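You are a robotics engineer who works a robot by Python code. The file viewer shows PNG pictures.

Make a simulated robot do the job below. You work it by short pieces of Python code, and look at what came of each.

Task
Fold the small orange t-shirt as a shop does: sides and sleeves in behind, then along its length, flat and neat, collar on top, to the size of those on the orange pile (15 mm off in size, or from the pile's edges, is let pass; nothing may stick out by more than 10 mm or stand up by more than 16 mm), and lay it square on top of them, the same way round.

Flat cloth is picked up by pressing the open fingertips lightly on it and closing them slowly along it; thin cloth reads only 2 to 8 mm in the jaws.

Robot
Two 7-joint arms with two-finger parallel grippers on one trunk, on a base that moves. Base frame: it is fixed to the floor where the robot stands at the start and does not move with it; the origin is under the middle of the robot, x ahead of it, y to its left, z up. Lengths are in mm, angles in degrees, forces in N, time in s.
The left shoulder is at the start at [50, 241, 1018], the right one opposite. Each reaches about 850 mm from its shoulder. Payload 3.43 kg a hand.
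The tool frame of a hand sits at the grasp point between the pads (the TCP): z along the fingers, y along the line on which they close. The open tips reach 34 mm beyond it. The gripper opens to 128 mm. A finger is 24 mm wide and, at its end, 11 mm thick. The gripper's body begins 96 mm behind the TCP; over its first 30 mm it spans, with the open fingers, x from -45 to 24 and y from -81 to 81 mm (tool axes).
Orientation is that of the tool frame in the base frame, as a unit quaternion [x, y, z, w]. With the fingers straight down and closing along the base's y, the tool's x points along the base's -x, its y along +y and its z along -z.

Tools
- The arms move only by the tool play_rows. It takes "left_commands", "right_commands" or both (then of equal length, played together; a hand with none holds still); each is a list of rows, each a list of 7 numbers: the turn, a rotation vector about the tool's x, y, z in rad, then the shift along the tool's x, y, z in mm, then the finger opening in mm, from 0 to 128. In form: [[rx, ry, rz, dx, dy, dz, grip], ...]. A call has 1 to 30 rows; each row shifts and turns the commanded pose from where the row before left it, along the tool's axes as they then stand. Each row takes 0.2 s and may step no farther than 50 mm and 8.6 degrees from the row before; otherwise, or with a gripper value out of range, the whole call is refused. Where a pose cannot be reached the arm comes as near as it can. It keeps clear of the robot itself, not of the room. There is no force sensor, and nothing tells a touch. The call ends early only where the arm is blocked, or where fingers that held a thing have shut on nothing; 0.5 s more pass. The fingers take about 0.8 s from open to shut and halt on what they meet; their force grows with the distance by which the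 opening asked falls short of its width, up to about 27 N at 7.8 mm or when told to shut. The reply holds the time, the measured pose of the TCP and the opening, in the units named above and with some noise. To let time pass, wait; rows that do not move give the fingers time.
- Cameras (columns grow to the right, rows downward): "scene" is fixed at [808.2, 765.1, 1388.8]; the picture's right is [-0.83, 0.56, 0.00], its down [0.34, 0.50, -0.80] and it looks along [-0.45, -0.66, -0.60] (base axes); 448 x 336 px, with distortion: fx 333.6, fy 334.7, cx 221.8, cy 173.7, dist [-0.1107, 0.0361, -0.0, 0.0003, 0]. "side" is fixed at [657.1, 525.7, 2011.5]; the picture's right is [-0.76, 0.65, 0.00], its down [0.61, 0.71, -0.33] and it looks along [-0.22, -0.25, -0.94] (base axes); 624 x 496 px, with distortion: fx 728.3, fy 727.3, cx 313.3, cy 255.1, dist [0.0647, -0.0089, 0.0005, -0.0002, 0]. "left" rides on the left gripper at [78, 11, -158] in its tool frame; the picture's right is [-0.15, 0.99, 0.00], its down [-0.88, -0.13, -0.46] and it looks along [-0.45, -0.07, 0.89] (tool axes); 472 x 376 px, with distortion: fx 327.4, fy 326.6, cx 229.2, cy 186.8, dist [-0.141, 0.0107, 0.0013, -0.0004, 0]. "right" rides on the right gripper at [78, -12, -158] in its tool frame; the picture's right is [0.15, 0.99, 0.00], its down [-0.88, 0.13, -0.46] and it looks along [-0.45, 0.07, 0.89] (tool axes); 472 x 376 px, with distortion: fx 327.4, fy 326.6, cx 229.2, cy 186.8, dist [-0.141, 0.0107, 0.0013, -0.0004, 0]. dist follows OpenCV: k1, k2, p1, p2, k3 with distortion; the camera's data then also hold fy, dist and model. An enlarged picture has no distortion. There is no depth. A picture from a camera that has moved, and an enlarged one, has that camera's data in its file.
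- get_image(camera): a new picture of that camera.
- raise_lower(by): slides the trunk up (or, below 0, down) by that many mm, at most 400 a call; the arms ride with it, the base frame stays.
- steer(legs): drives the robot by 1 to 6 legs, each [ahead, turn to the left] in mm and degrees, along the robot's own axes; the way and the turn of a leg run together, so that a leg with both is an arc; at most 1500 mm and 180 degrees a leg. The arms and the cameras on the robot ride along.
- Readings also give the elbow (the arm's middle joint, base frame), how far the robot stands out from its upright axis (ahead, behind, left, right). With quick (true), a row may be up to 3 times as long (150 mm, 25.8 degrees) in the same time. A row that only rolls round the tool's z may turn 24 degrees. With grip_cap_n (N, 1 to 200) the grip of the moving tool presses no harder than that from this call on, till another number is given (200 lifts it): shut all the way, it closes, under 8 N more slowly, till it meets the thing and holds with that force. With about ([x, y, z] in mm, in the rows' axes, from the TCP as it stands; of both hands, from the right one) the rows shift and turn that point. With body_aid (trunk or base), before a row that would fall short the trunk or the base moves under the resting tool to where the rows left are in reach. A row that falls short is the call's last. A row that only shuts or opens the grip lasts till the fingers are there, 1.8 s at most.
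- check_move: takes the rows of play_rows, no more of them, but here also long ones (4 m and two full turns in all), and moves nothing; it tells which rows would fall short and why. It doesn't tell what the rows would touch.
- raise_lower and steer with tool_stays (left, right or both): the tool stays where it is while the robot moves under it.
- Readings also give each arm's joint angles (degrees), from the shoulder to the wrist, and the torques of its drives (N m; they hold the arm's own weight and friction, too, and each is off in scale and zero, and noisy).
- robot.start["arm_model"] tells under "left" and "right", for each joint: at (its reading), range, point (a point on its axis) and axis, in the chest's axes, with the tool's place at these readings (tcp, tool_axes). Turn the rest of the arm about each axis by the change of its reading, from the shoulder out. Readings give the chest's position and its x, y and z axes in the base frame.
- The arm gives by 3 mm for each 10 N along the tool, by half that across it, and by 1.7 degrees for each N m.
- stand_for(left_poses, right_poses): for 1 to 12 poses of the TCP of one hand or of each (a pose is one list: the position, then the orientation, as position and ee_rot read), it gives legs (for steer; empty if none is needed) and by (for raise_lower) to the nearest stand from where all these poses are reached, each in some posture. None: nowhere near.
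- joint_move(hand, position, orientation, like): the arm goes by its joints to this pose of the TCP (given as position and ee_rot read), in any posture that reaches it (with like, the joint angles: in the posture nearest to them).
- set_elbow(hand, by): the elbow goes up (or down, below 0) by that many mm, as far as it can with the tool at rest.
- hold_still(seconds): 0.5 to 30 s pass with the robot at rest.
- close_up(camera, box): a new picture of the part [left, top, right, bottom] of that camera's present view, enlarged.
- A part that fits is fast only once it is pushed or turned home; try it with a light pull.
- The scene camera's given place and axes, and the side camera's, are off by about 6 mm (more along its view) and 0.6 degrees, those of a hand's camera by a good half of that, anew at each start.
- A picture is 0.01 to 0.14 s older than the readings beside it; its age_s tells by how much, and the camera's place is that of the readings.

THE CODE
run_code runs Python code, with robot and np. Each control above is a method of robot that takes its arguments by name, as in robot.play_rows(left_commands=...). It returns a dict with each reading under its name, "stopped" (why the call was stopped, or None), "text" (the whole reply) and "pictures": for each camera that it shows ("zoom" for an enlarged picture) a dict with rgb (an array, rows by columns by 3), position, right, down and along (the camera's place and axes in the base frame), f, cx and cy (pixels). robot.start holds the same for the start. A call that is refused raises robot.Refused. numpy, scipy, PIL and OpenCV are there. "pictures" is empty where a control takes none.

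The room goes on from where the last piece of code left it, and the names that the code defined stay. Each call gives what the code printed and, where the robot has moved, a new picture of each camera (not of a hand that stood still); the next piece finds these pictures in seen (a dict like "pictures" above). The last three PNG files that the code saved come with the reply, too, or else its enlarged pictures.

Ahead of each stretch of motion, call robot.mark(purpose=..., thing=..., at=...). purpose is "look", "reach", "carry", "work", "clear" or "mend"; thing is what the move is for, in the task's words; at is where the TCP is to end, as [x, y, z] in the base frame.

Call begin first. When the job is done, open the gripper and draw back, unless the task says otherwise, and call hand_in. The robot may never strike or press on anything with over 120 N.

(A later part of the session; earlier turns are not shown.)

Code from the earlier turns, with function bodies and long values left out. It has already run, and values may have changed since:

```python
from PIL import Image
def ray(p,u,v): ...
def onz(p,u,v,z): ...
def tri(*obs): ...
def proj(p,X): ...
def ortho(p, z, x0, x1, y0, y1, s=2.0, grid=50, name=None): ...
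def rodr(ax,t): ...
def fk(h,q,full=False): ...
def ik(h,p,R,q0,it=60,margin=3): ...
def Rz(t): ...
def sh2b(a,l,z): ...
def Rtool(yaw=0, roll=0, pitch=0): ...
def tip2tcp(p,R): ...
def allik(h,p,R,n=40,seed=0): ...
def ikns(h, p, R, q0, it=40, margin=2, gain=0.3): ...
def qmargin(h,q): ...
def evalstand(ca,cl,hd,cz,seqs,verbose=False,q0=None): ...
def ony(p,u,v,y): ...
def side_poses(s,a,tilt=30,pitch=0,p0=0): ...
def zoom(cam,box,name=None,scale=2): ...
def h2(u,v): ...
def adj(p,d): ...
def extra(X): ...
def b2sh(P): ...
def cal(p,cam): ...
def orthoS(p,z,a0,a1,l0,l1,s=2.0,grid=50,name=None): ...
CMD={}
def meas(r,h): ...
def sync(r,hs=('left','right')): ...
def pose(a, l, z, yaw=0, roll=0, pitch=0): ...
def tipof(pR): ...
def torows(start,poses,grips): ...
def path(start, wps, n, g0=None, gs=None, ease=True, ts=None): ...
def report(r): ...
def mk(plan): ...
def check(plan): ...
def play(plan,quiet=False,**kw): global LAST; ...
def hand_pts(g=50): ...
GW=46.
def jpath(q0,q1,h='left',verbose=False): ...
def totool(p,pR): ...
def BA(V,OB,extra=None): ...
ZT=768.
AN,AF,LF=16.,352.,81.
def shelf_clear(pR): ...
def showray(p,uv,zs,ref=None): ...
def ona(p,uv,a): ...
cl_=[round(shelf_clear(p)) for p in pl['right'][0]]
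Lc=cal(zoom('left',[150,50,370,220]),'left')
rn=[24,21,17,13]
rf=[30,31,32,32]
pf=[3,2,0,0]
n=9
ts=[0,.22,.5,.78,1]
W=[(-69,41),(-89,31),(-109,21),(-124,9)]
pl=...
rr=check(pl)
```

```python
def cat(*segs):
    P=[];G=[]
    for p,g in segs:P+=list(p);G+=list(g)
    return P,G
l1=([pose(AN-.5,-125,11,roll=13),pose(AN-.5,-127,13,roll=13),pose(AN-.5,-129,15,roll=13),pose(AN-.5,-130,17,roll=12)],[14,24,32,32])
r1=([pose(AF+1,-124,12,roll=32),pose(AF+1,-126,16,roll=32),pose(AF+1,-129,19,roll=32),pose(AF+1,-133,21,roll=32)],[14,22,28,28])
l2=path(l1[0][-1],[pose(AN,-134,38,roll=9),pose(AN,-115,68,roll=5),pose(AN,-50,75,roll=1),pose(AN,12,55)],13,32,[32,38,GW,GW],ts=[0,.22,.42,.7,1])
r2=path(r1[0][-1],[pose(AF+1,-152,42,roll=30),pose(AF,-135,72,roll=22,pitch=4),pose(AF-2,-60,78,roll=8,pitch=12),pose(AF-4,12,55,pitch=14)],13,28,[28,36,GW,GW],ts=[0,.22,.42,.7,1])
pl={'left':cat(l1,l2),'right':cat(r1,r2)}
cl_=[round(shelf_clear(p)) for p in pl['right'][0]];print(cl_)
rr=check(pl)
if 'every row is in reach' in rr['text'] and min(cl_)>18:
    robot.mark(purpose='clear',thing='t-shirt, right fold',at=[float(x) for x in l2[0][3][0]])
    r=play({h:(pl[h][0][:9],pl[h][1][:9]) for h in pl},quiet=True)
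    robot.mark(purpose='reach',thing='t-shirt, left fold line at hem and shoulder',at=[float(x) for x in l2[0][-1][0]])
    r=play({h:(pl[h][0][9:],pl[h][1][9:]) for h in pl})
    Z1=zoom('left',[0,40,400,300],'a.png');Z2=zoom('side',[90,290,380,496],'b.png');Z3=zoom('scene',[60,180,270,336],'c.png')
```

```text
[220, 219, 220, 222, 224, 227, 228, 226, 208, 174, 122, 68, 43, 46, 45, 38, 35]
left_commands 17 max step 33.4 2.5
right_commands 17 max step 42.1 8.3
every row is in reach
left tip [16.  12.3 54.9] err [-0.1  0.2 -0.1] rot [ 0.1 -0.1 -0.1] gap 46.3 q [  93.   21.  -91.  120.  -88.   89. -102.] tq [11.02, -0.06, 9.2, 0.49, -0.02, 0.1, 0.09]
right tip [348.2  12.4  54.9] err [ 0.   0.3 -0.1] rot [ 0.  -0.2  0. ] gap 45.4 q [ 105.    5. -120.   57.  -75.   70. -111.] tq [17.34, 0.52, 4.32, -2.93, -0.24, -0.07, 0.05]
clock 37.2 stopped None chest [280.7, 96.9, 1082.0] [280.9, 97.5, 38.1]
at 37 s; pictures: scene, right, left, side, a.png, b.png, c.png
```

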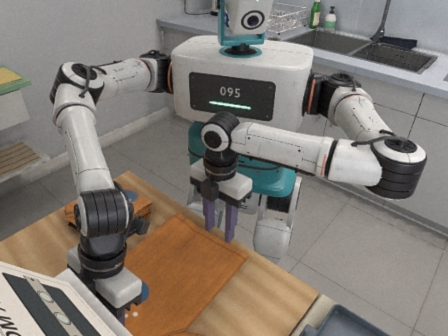

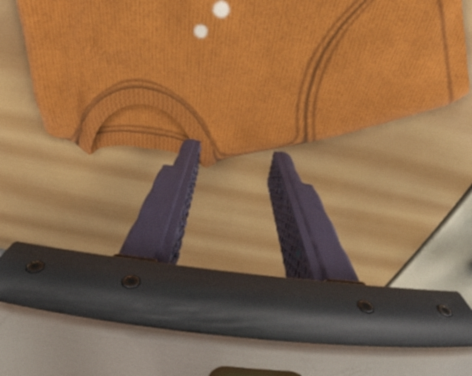

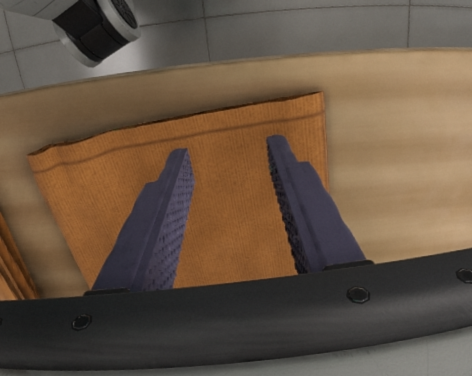

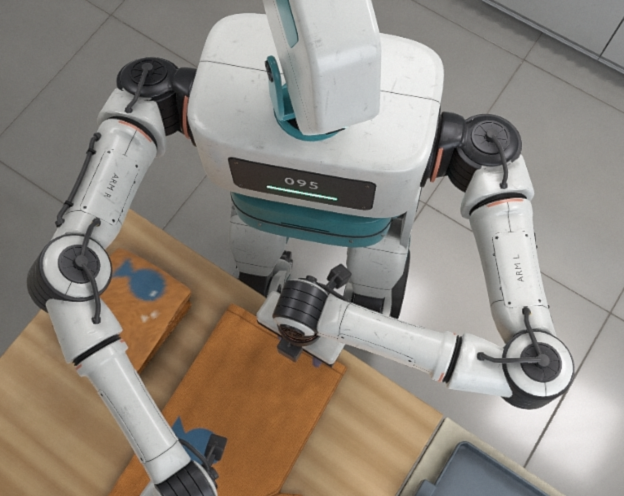

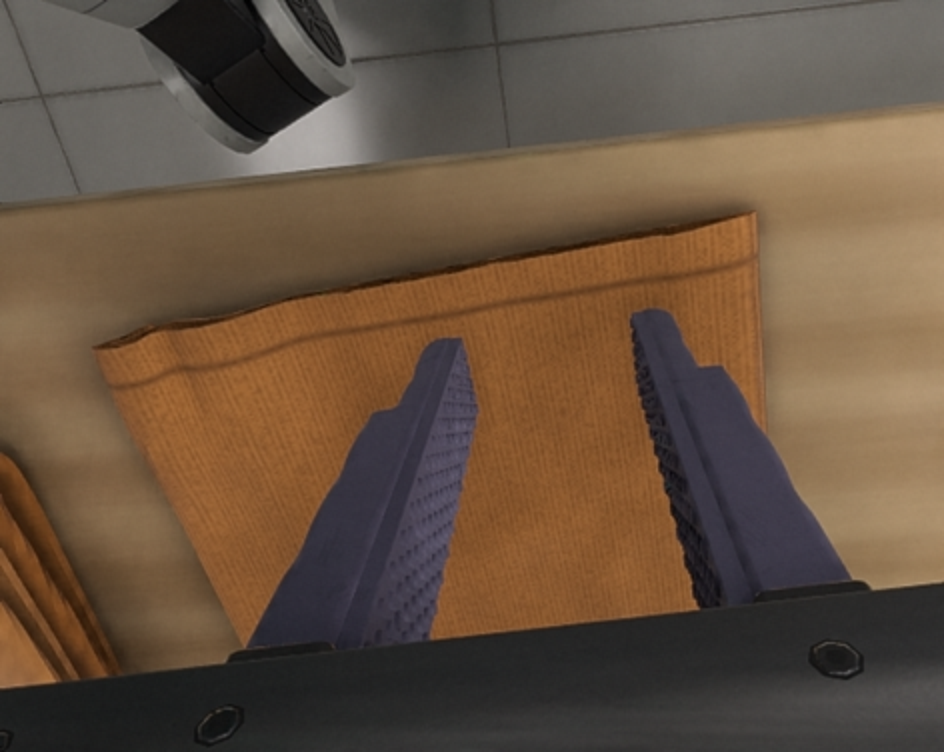

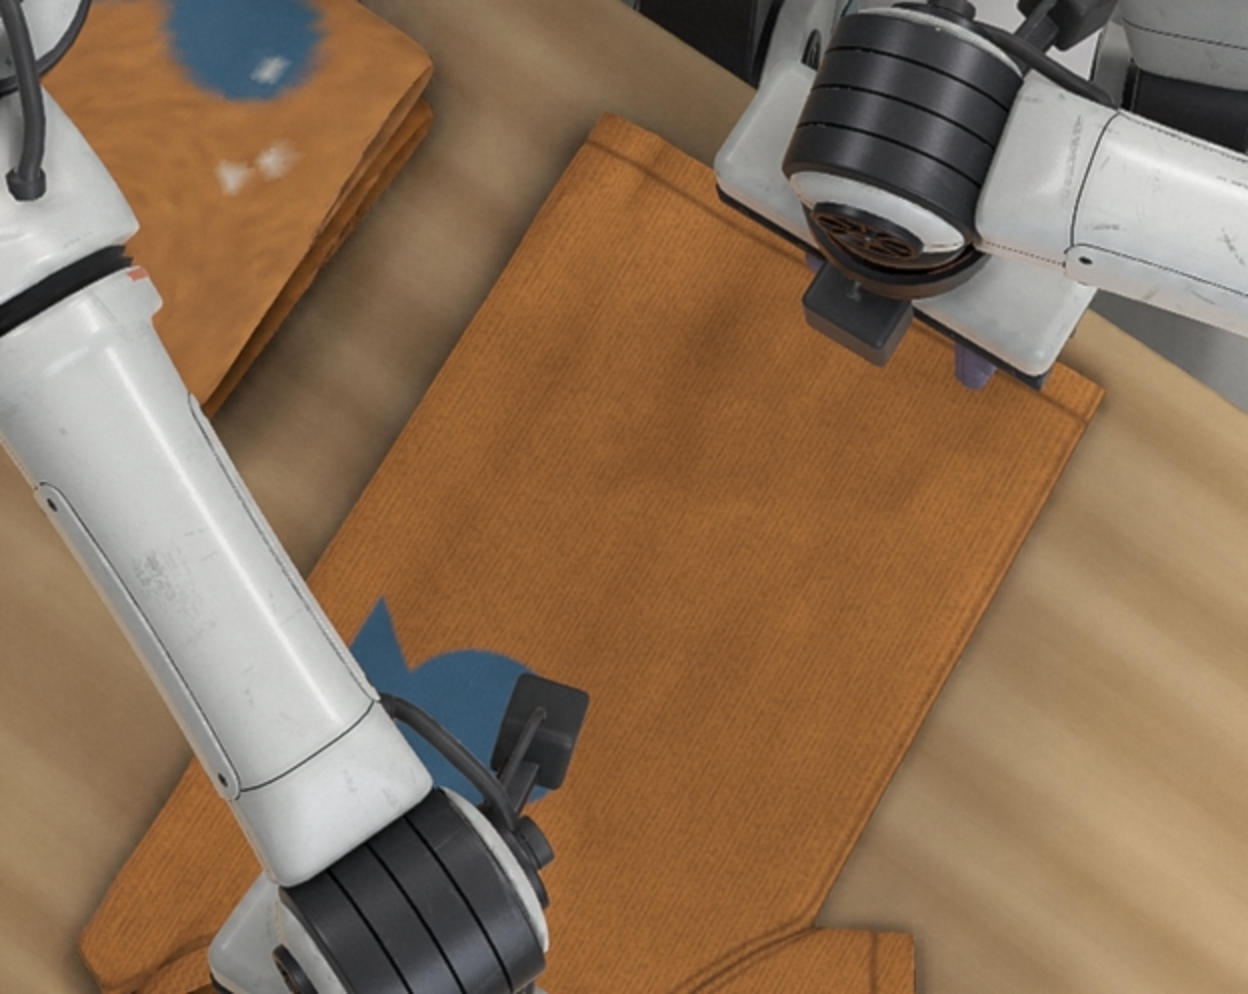

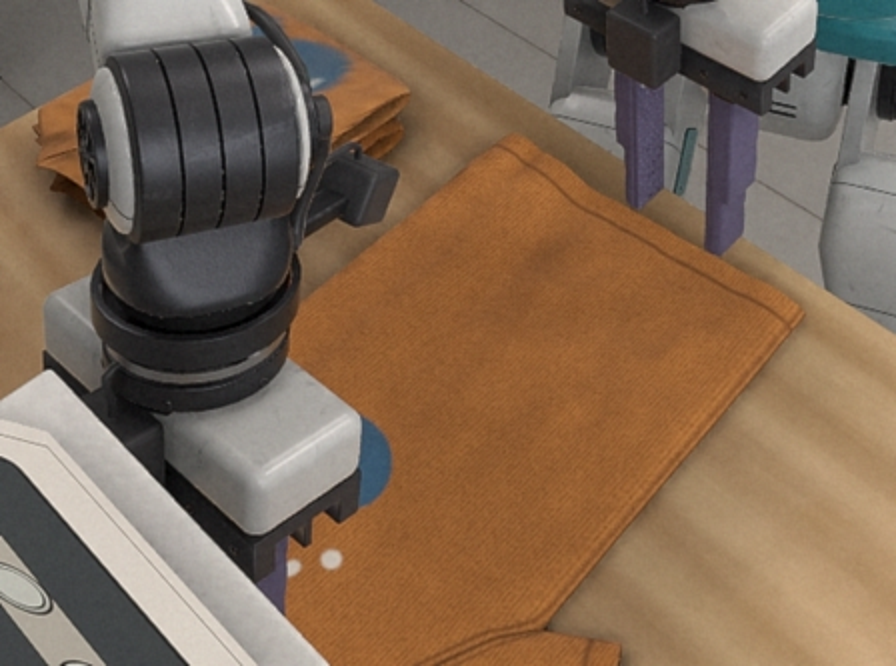

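```python
Z4=zoom('right',[0,0,472,250])
_=orthoS(cal(Z2,'side'),775,-20,420,-200,200,2.2,20,'a.png')
_=orthoS(cal(Z1,'left'),775,-20,160,-200,120,3,20,'b.png')
_=orthoS(cal(seen['right'],'right'),775,240,420,-180,200,2.6,20,'c.png')
```

```text
at 37 s; pictures: a.png, b.png, c.png
```

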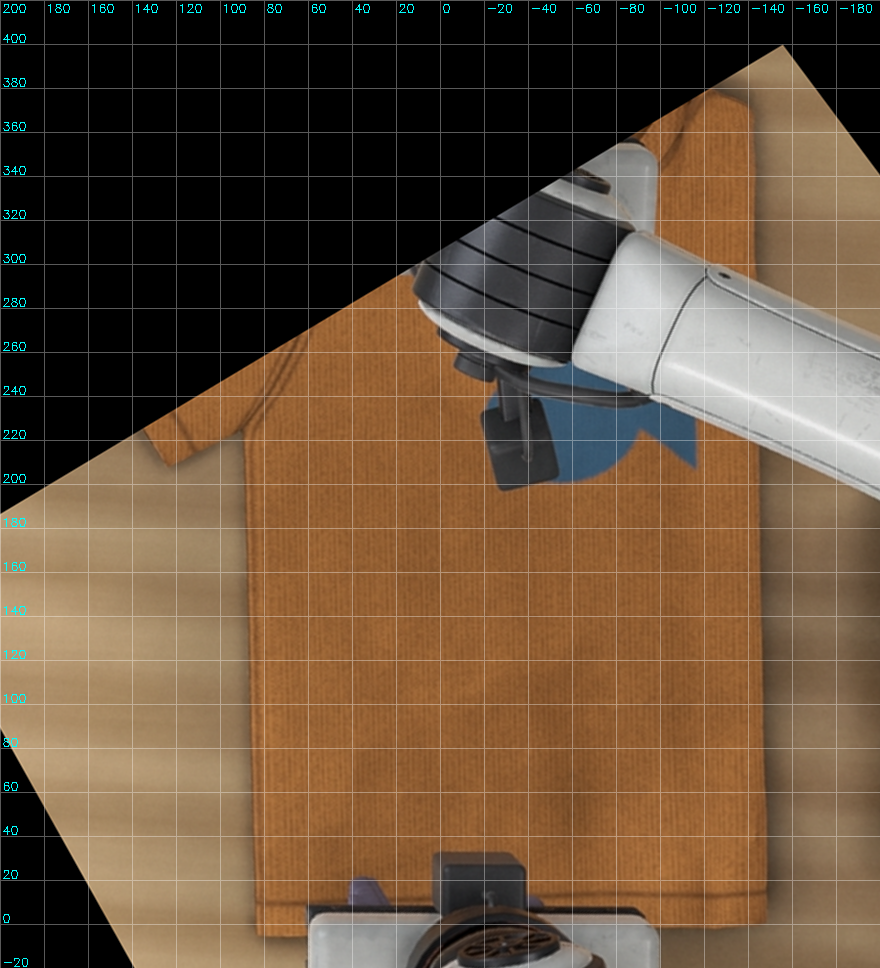

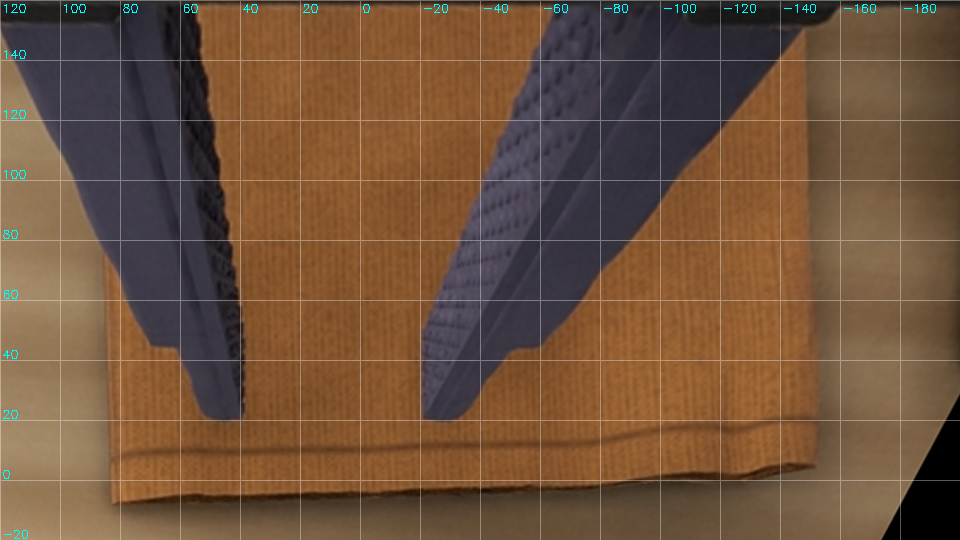

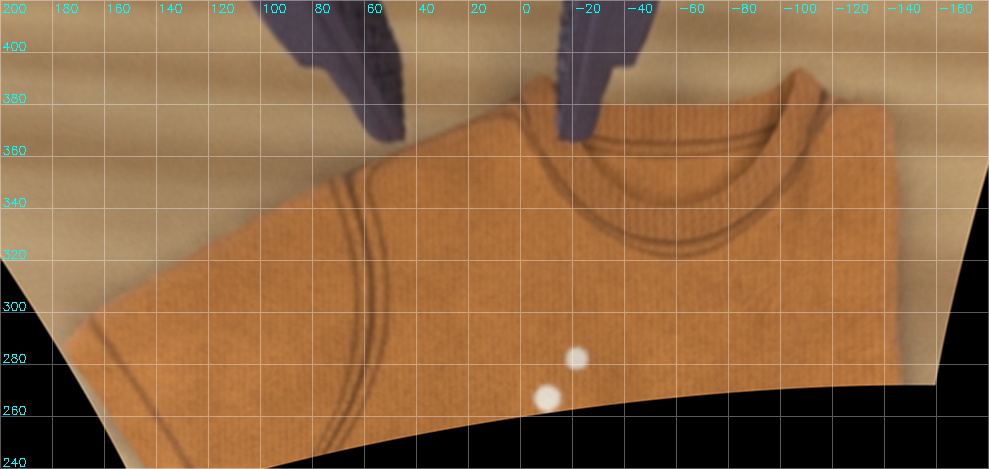

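```python
AN2,AF2=12.,346.;LN2,LF2=16.,23.5;YW=1.2
n=7
pl={'left':path(CMD['left'],[pose(AN2,LN2,14,yaw=YW),pose(AN2,LN2,2.2,yaw=YW)],n,GW,ts=[0,.62,1]),
    'right':path(CMD['right'],[pose(AF2,LF2,16,yaw=YW,pitch=10.5),pose(AF2,LF2,4.4,yaw=YW,pitch=10)],n,GW,ts=[0,.62,1])}
cl_=[round(shelf_clear(p)) for p in pl['right'][0]];print(cl_)
rr=check(pl)
if 'every row is in reach' in rr['text'] and min(cl_)>15:
    robot.mark(purpose='reach',thing='t-shirt, left fold line at hem and shoulder',at=[float(x) for x in pl['left'][0][-1][0]])
    r=play(pl)
    B1=zoom('side',[90,290,380,496]);_=zoom('left',[100,100,330,230],'a.png');_=zoom('right',[140,100,340,240],'b.png')
```

```text
[33, 32, 30, 26, 27, 28, 29]
left_commands 7 max step 14.6 0.5
right_commands 7 max step 14.3 1.4
every row is in reach
left tip [12.1 16.6  3.9] err [0.  0.5 1.7] rot [ 0.2 -0.1 -0. ] gap 46.2 q [  88.   22.  -96.  120.  -95.   85. -100.] tq [9.47, -0.52, 7.37, 1.66, 0.09, -0.22, 0.04]
right tip [346.6  24.3   6.2] err [0.3 0.8 1.7] rot [ 0.1 -0.4  0. ] gap 45.4 q [  97.    0. -119.   46.  -74.   70. -118.] tq [15.11, -0.03, 3.39, -2.44, -0.01, -0.01, -0.02]
clock 38.9 stopped None chest [280.2, 96.8, 1082.2] [280.9, 97.5, 38.1]
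at 39 s; pictures: scene, right, left, side, a.png, b.png
```

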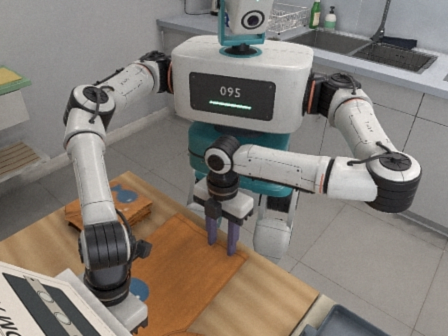

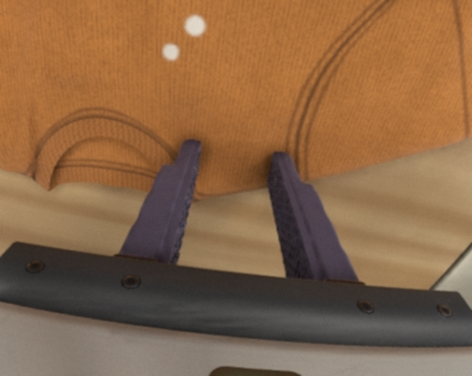

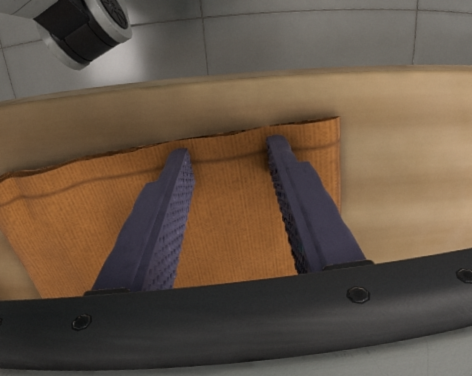

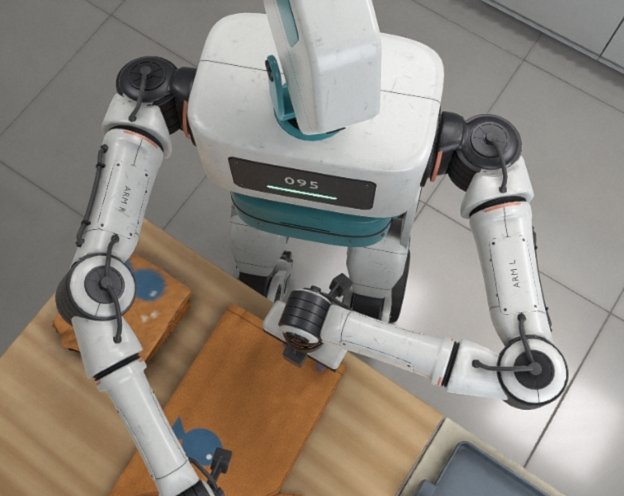

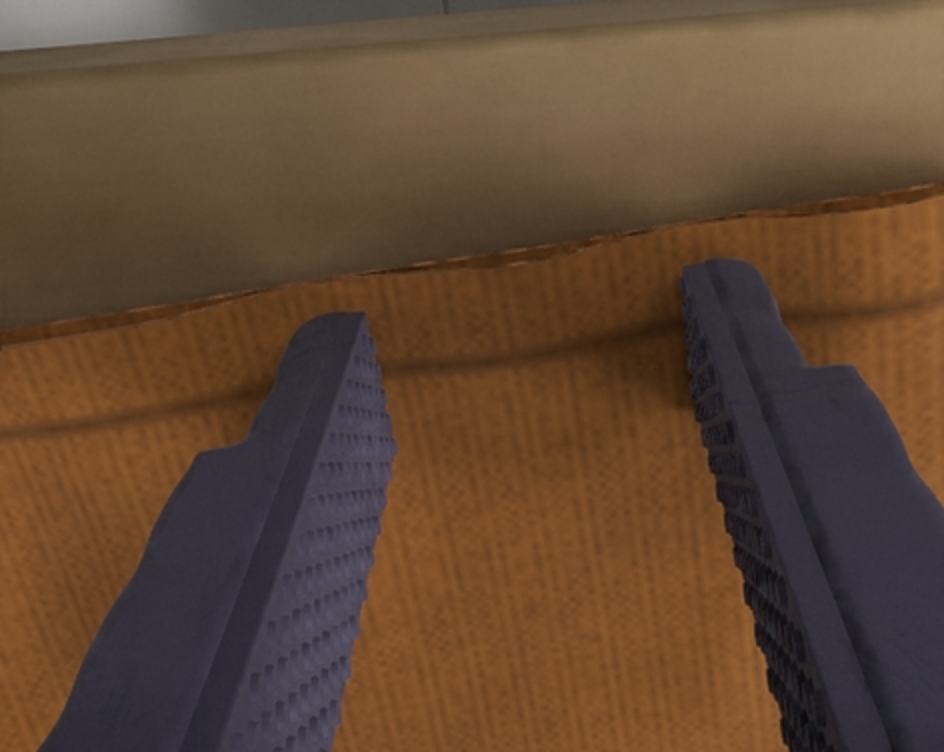

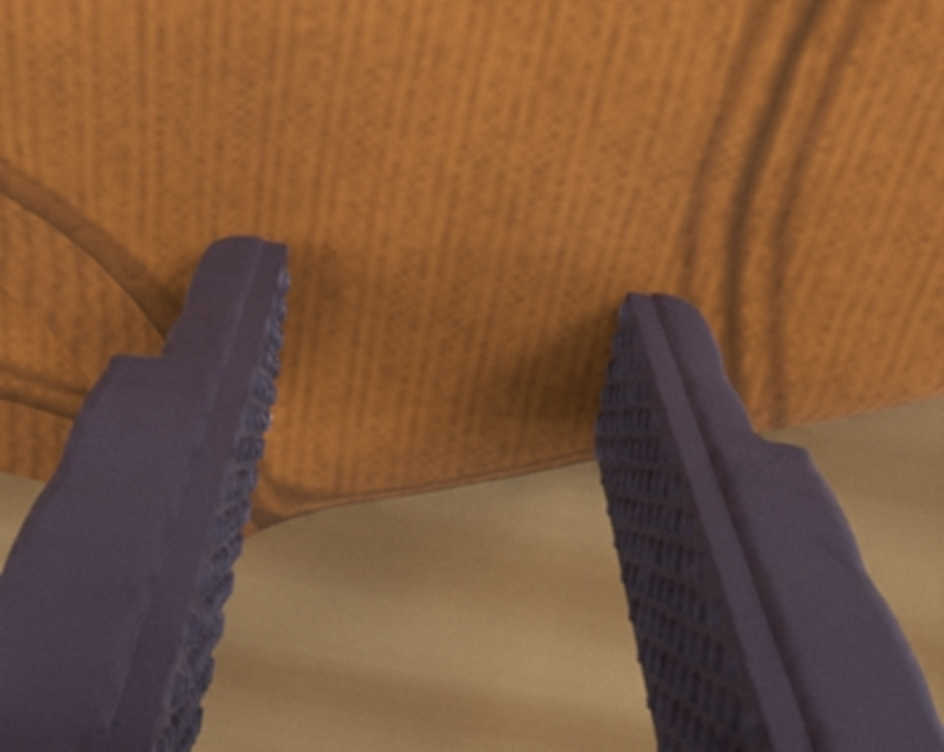

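```python
G=[42,38,34,30,26,22,18,13,8,0,0]
sh=[0,0,-1.5,-3,-4.5,-6,-8,-10,-12,-14,-14]
pl={'left':([pose(AN2,LN2+s,2.0,yaw=YW) for s in sh],G),'right':([pose(AF2,LF2+s,4.2,yaw=YW,pitch=10) for s in sh],G)}
robot.mark(purpose='work',thing='t-shirt, pinch the left fold line',at=[float(x) for x in pl['left'][0][-1][0]])
r=play(pl)
B2=zoom('side',[90,290,380,496]);_=zoom('left',[130,90,330,240],'a.png');_=zoom('right',[100,40,380,240],'b.png')
o1=orthoS(cal(B1,'side'),775,-20,400,-170,130,2,20);o2=orthoS(cal(B2,'side'),775,-20,400,-170,130,2,20)
Image.fromarray(np.hstack([o1,o2])).save('c.png')
```

```text
left tip [12.9  2.9  3.9] err [0.8 0.9 1.9] rot [-0.  -0.1 -0. ] gap 3.5 q [ 88.  19. -96. 119. -95.  85. -98.] tq [8.78, 0.42, 7.62, 1.1, -0.07, -0.37, 0.01]
right tip [346.1  11.2   6.2] err [0.1 1.7 2. ] rot [ 0.1 -0.1 -0.1] gap 5.6 q [  98.    3. -119.   50.  -74.   69. -117.] tq [14.8, 0.87, 2.71, -2.84, -0.3, 0.34, -0.04]
clock 41.6 stopped None chest [280.1, 96.8, 1082.0] [280.9, 97.5, 38.1]
at 42 s; pictures: scene, right, left, side, a.png, b.png, c.png
```

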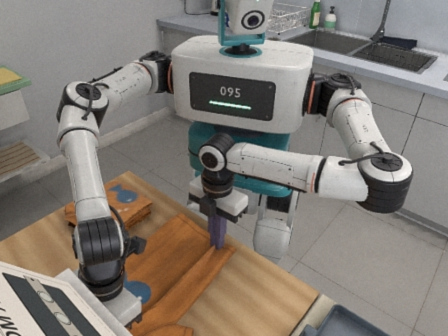

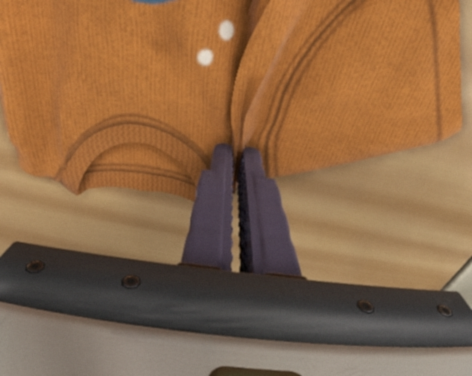

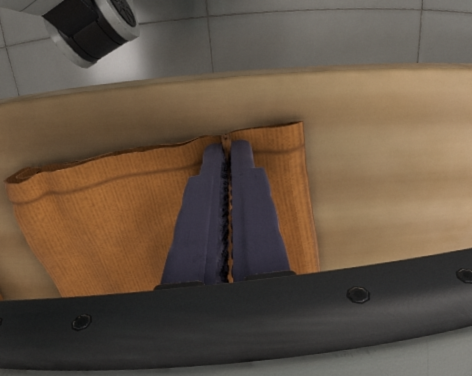

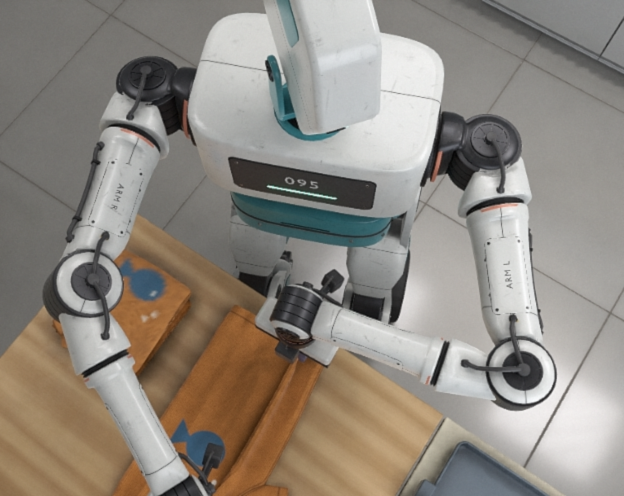

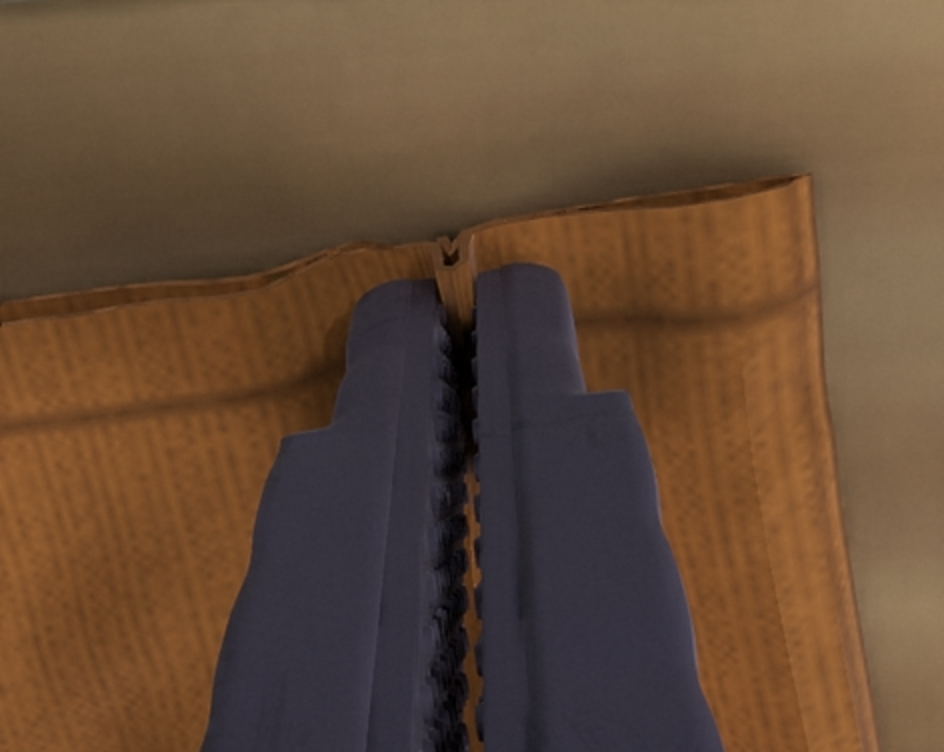

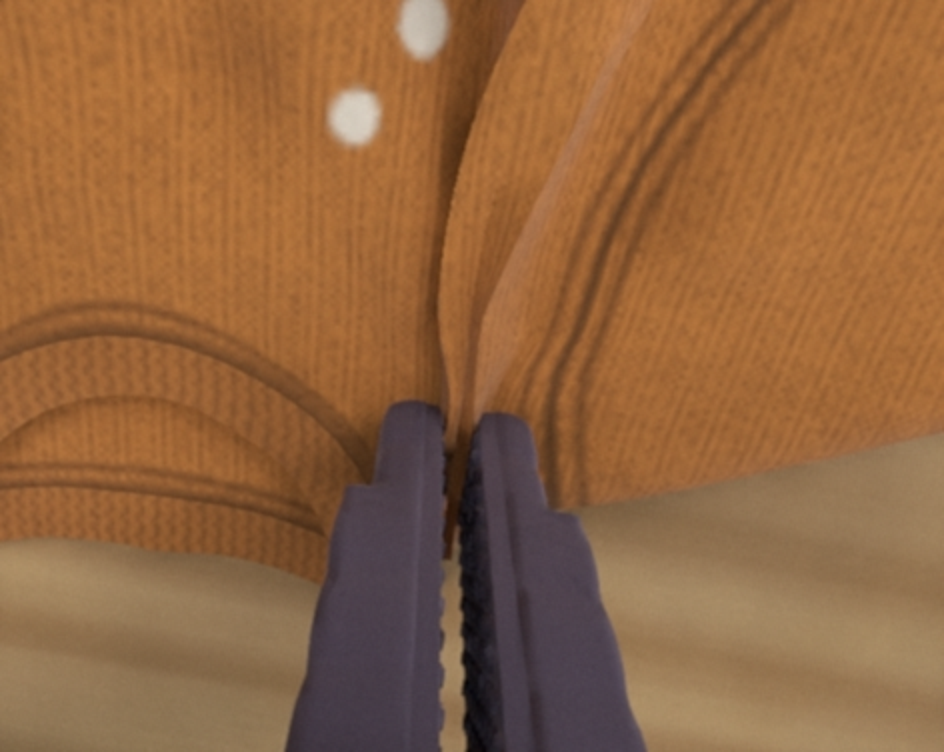

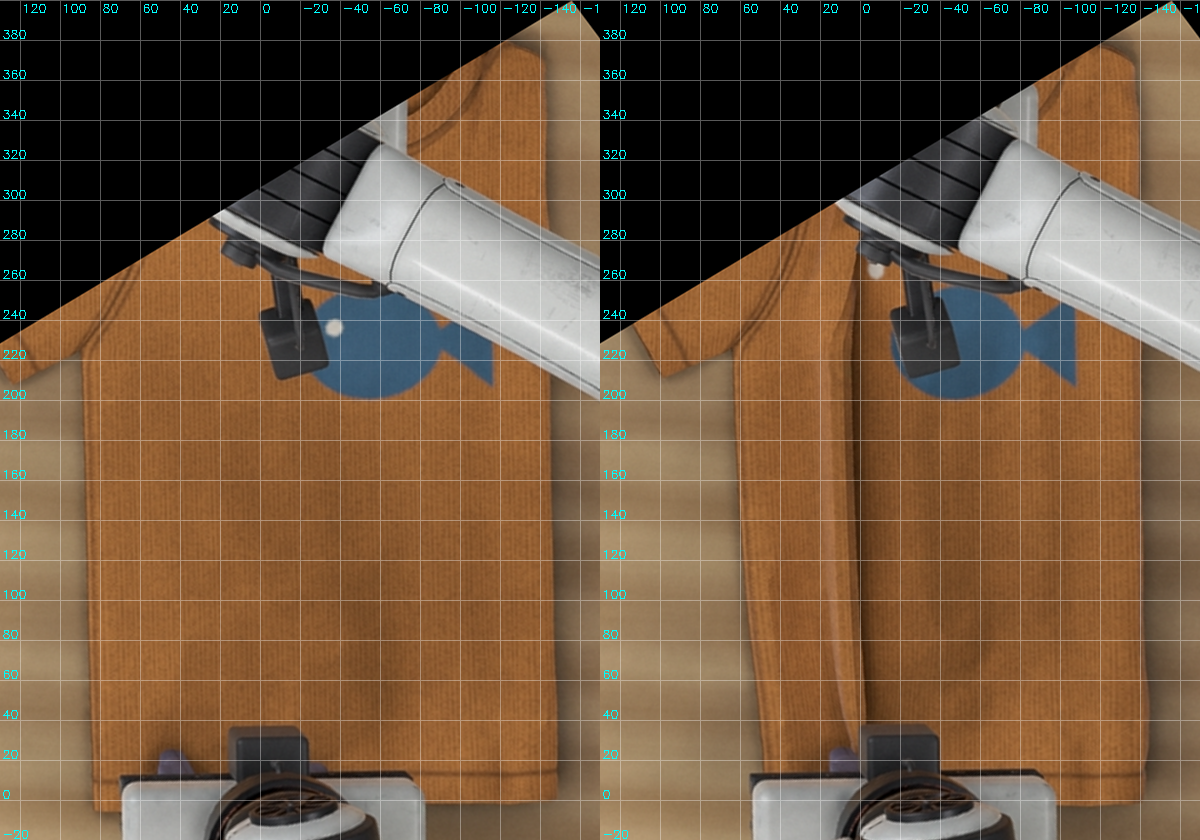

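```python
DL=8.
W=[(-7,25),(-48,80),(-105,130),(-146,152)]
rn=[-1,-6,-12,-15];rf=[-1,-8,-17,-22];pf=[10,11,12,12]
n=15;ts=[0,.14,.45,.78,1]
pl={'left':path(CMD['left'],[pose(AN2,l,z,yaw=YW,roll=x) for (l,z),x in zip(W,rn)],n,0,ts=ts),
    'right':path(CMD['right'],[pose(AF2+1+.13*(y-10),l+DL,z+1,yaw=YW,roll=x,pitch=y) for (l,z),x,y in zip(W,rf,pf)],n,0,ts=ts)}
cl_=[round(shelf_clear(p)) for p in pl['right'][0]];print(cl_)
rr=check(pl)
if 'every row is in reach' in rr['text'] and min(cl_)>20:
    robot.mark(purpose='work',thing='t-shirt, fold the left side and sleeve in behind',at=[float(x) for x in pl['left'][0][-1][0]])
    r=play(pl)
    Z1=zoom('left',[130,40,370,220],'a.png');Z2=zoom('side',[60,270,360,496],'b.png');Z3=zoom('scene',[40,150,280,336],'c.png')
```

```text
[33, 31, 30, 31, 33, 35, 40, 36, 33, 34, 39, 44, 48, 50, 52]
left_commands 15 max step 25.7 2.1
right_commands 15 max step 25.2 3.2
every row is in reach
left tip [  13.1 -145.4  152.3] err [1.  0.5 0.4] rot [ 0.1 -0.1  0.1] gap 3.4 q [ 97.   4. -78. 109. -78.  85. -91.] tq [10.42, 0.62, 9.99, -0.12, 0.06, -0.31, -0.01]
right tip [ 347.7 -137.1  153. ] err [0.4 0.8 0.1] rot [ 0.2 -0.1 -0.1] gap 5.3 q [ 117.   11. -125.   64.  -74.   92. -121.] tq [16.18, 0.0, 3.78, -3.74, -0.47, 0.38, 0.01]
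clock 45.0 stopped None chest [280.7, 97.0, 1083.6] [280.9, 97.5, 38.1]
at 46 s; pictures: scene, right, left, side, a.png, b.png, c.png
```

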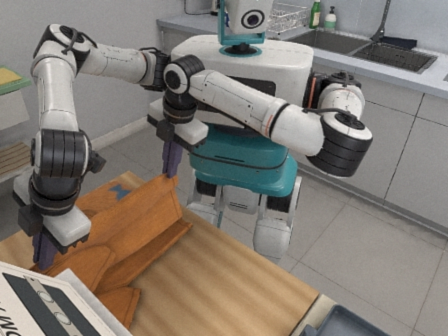

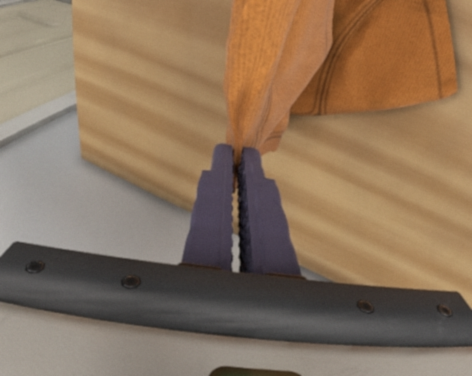

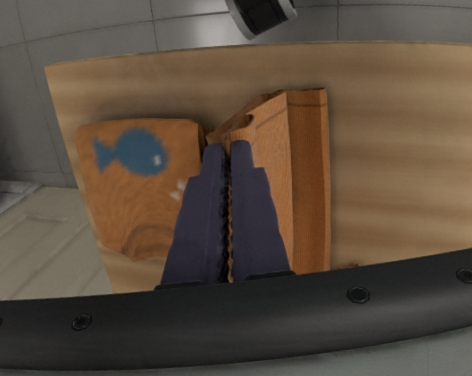

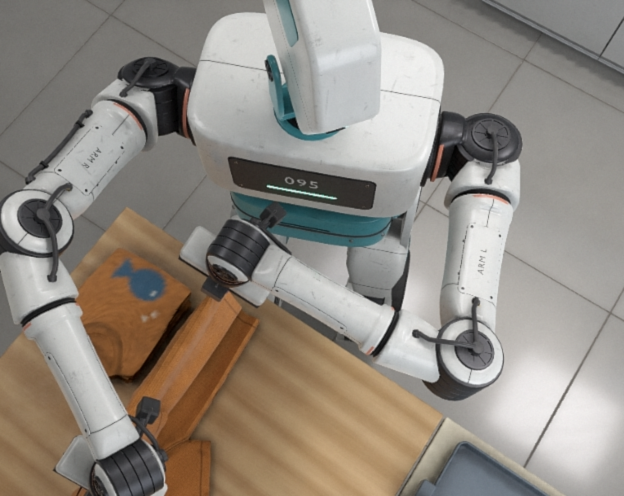

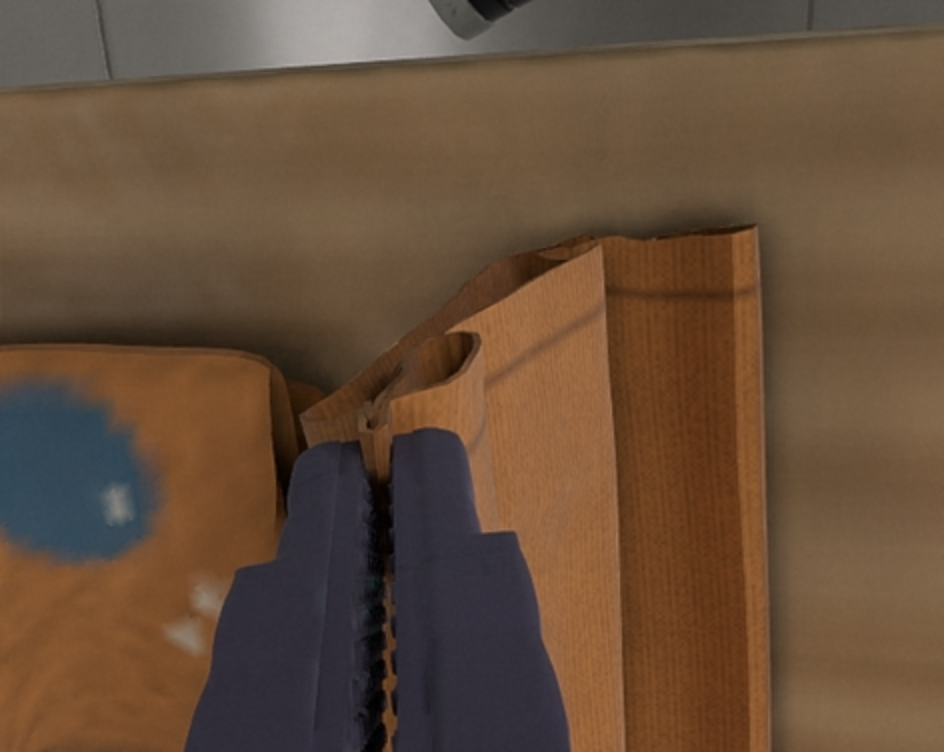

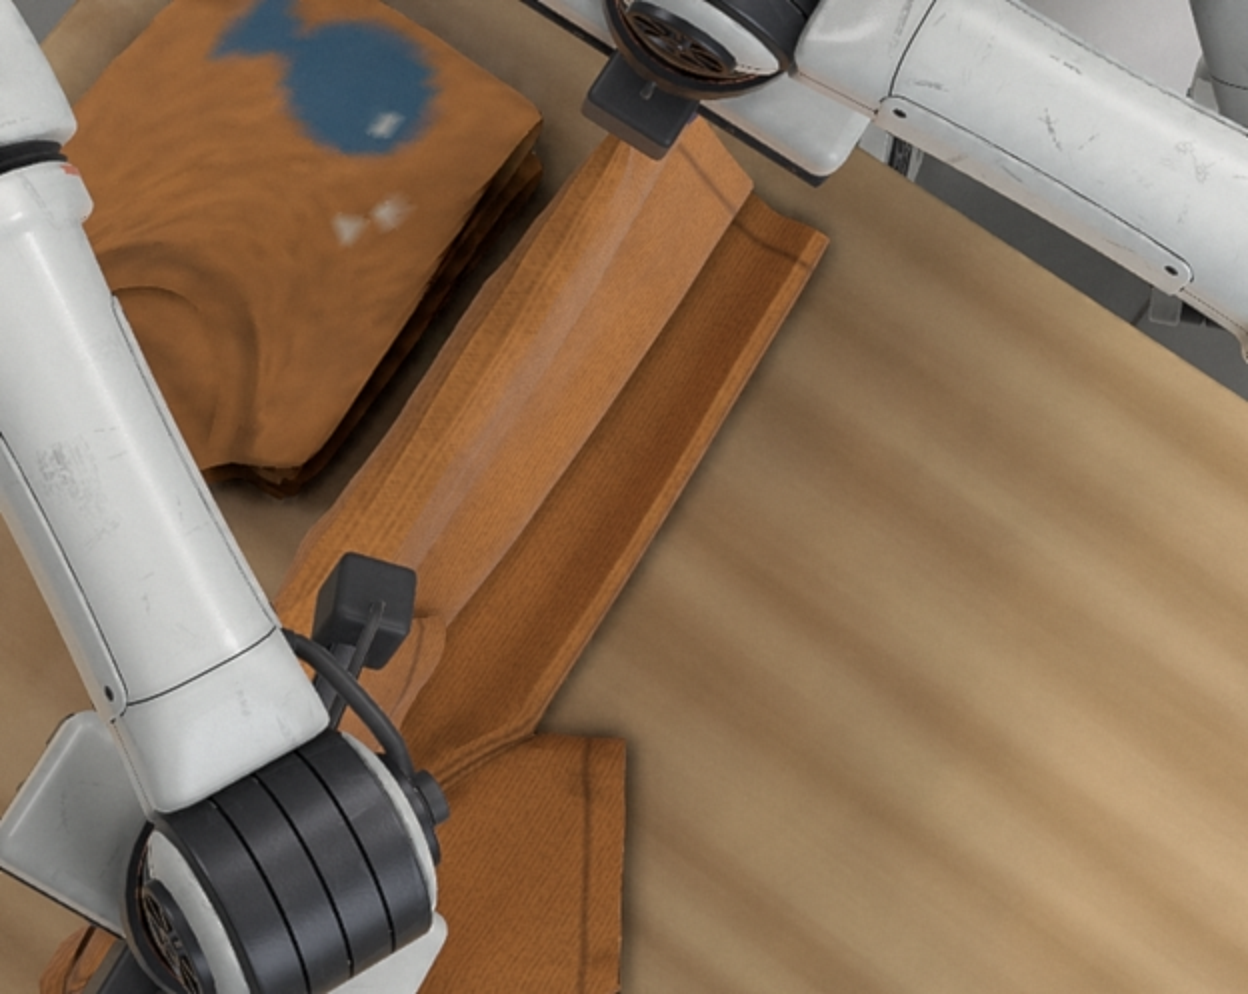

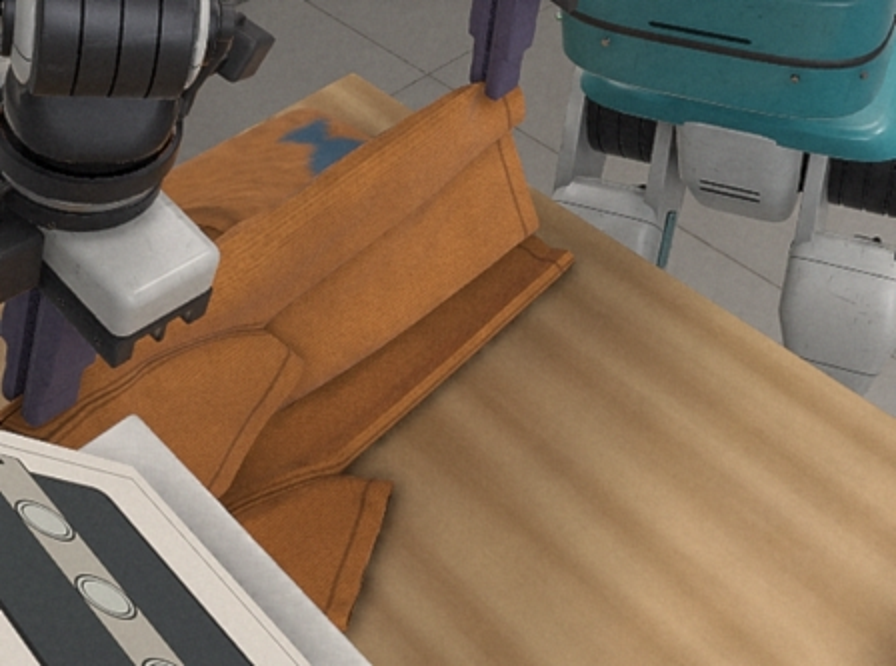

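```python
Lz,Sz,Cz=cal(Z1,'left'),cal(Z2,'side'),cal(Z3,'scene')
def T(*obs):
    X_,e_=tri(*[(p,*h2(*uv)) for p,uv in obs]);P=b2sh(X_);P[2]-=ZT;return P.round(1),np.round(e_,1)
print('crease',T((Lz,(601,243)),(Sz,(752,184)),(Cz,(539,229))))
print('flap1 corner',T((Lz,(757,225)),(Sz,(830,238)),(Cz,(575,254))))
print('flap2 end',T((Lz,(478,335)),(Cz,(524,118))))
print('sleeve1 corner',T((Sz,(627,742)),(Cz,(393,482))))
print('pit1',T((Sz,(535,733)),(Cz,(346,473))))
print('sleeve2 corner',T((Sz,(445,620)),(Cz,(304,362))))
_=zoom('left',[195,75,340,160],'a.png');_=zoom('right',[200,0,472,200],'b.png');_=zoom('scene',[130,165,210,245],'c.png')
```

```text
crease (array([   0.6, -125.3,   13.9]), array([0.9, 1.4, 0.6]))
flap1 corner (array([  1.2, -87.4,   9.8]), array([0.6, 0.6, 0.5]))
flap2 end (array([  -4.2, -136.1,  114.1]), array([0.1, 0.1]))
sleeve1 corner (array([214.9, -47.7,   5.4]), array([0.5, 0.5]))
pit1 (array([229. , -80.3,   0.9]), array([1.8, 1.8]))
sleeve2 corner (array([ 212.7, -122.9,   60.6]), array([0., 0.]))
at 46 s; pictures: a.png, b.png, c.png
```

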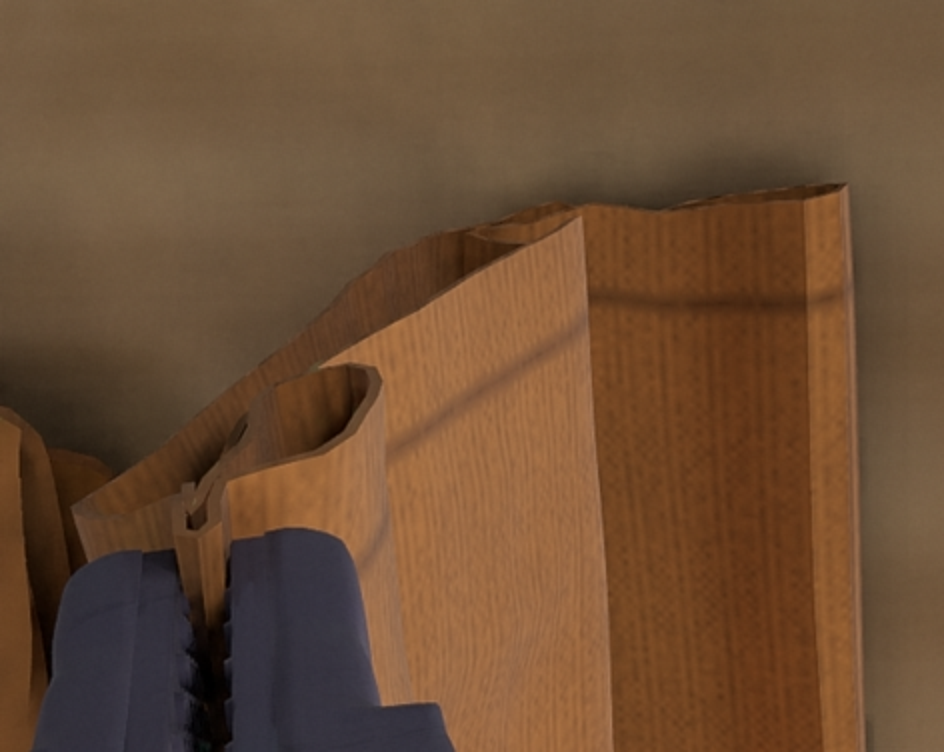

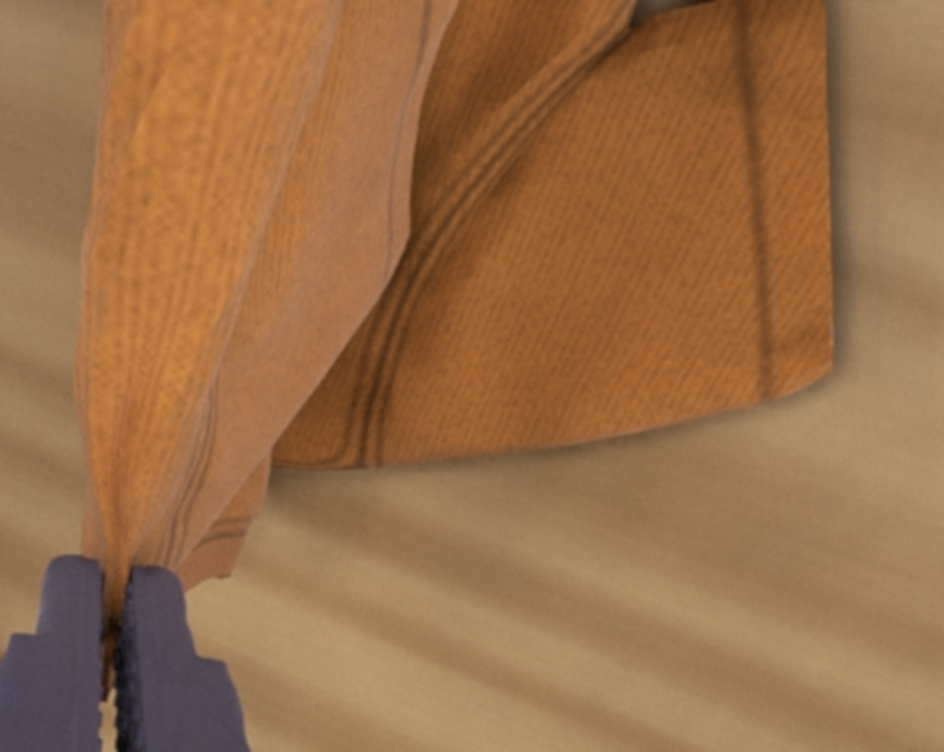

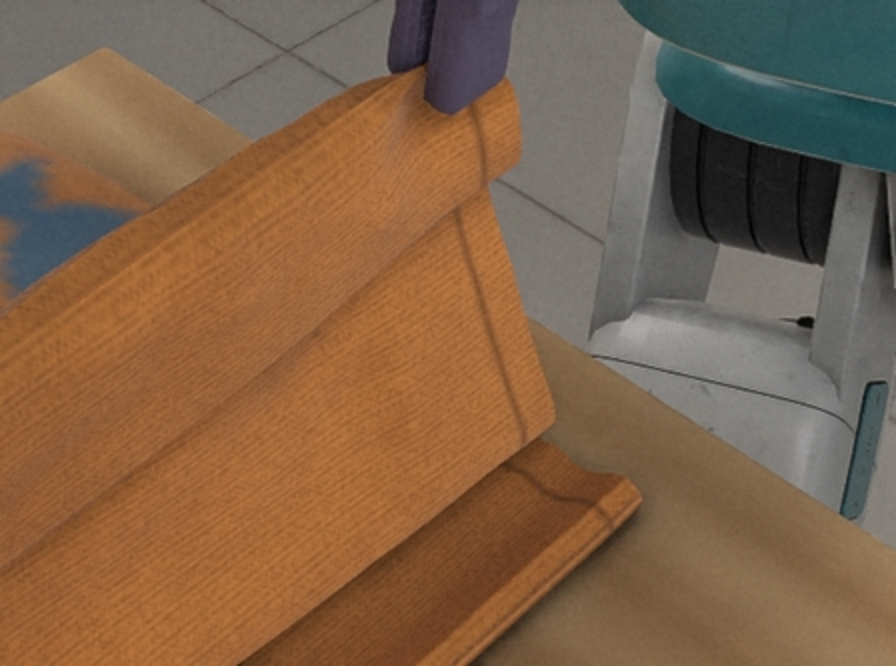

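```python
W=[(-153,139),(-114,128),(-81,92),(-53,56)]
rn=[-17,-21,-25,-28];rf=[-23,-23,-22,-20];pf=[12,13,14,15]
n=13;ts=[0,.13,.42,.72,1]
pl={'left':path(CMD['left'],[pose(AN2,l,z,yaw=YW,roll=x) for (l,z),x in zip(W,rn)],n,0,ts=ts),
    'right':path(CMD['right'],[pose(AF2+1+.13*(y-10),l+DL,z+1,yaw=YW,roll=x,pitch=y) for (l,z),x,y in zip(W,rf,pf)],n,0,ts=ts)}
cl_=[round(shelf_clear(p)) for p in pl['right'][0]];print(cl_)
rr=check(pl)
if 'every row is in reach' in rr['text'] and min(cl_)>20:
    robot.mark(purpose='work',thing='t-shirt, fold the left side and sleeve in behind',at=[float(x) for x in pl['left'][0][-1][0]])
    r=play(pl)
    Z1=zoom('left',[90,60,330,240],'a.png');Z2=zoom('side',[60,270,360,496],'b.png');Z3=zoom('scene',[40,150,280,336],'c.png')
```

```text
[53, 55, 56, 54, 44, 40, 40, 35, 34, 35, 34, 35, 35]
left_commands 13 max step 23.1 1.8
right_commands 13 max step 22.0 0.7
every row is in reach
left tip [ 12.9 -52.5  56. ] err [0.7 0.4 0.1] rot [ 0.2 -0.2  0.3] gap 3.4 q [  78.   33.  -81.  123.  -88.   71. -110.] tq [10.54, -0.41, 9.18, 1.68, 0.17, -0.52, 0.08]
right tip [347.9 -44.9  56.5] err [ 0.3  0.3 -0.6] rot [-0.3 -0.  -0.1] gap 5.3 q [ 103.   -4. -125.   48.  -78.   85. -118.] tq [17.94, 0.85, 2.92, -3.2, -0.53, 0.24, 0.04]
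clock 48.8 stopped None chest [280.7, 97.0, 1083.6] [280.9, 97.5, 38.1]
at 49 s; pictures: scene, right, left, side, a.png, b.png, c.png
```

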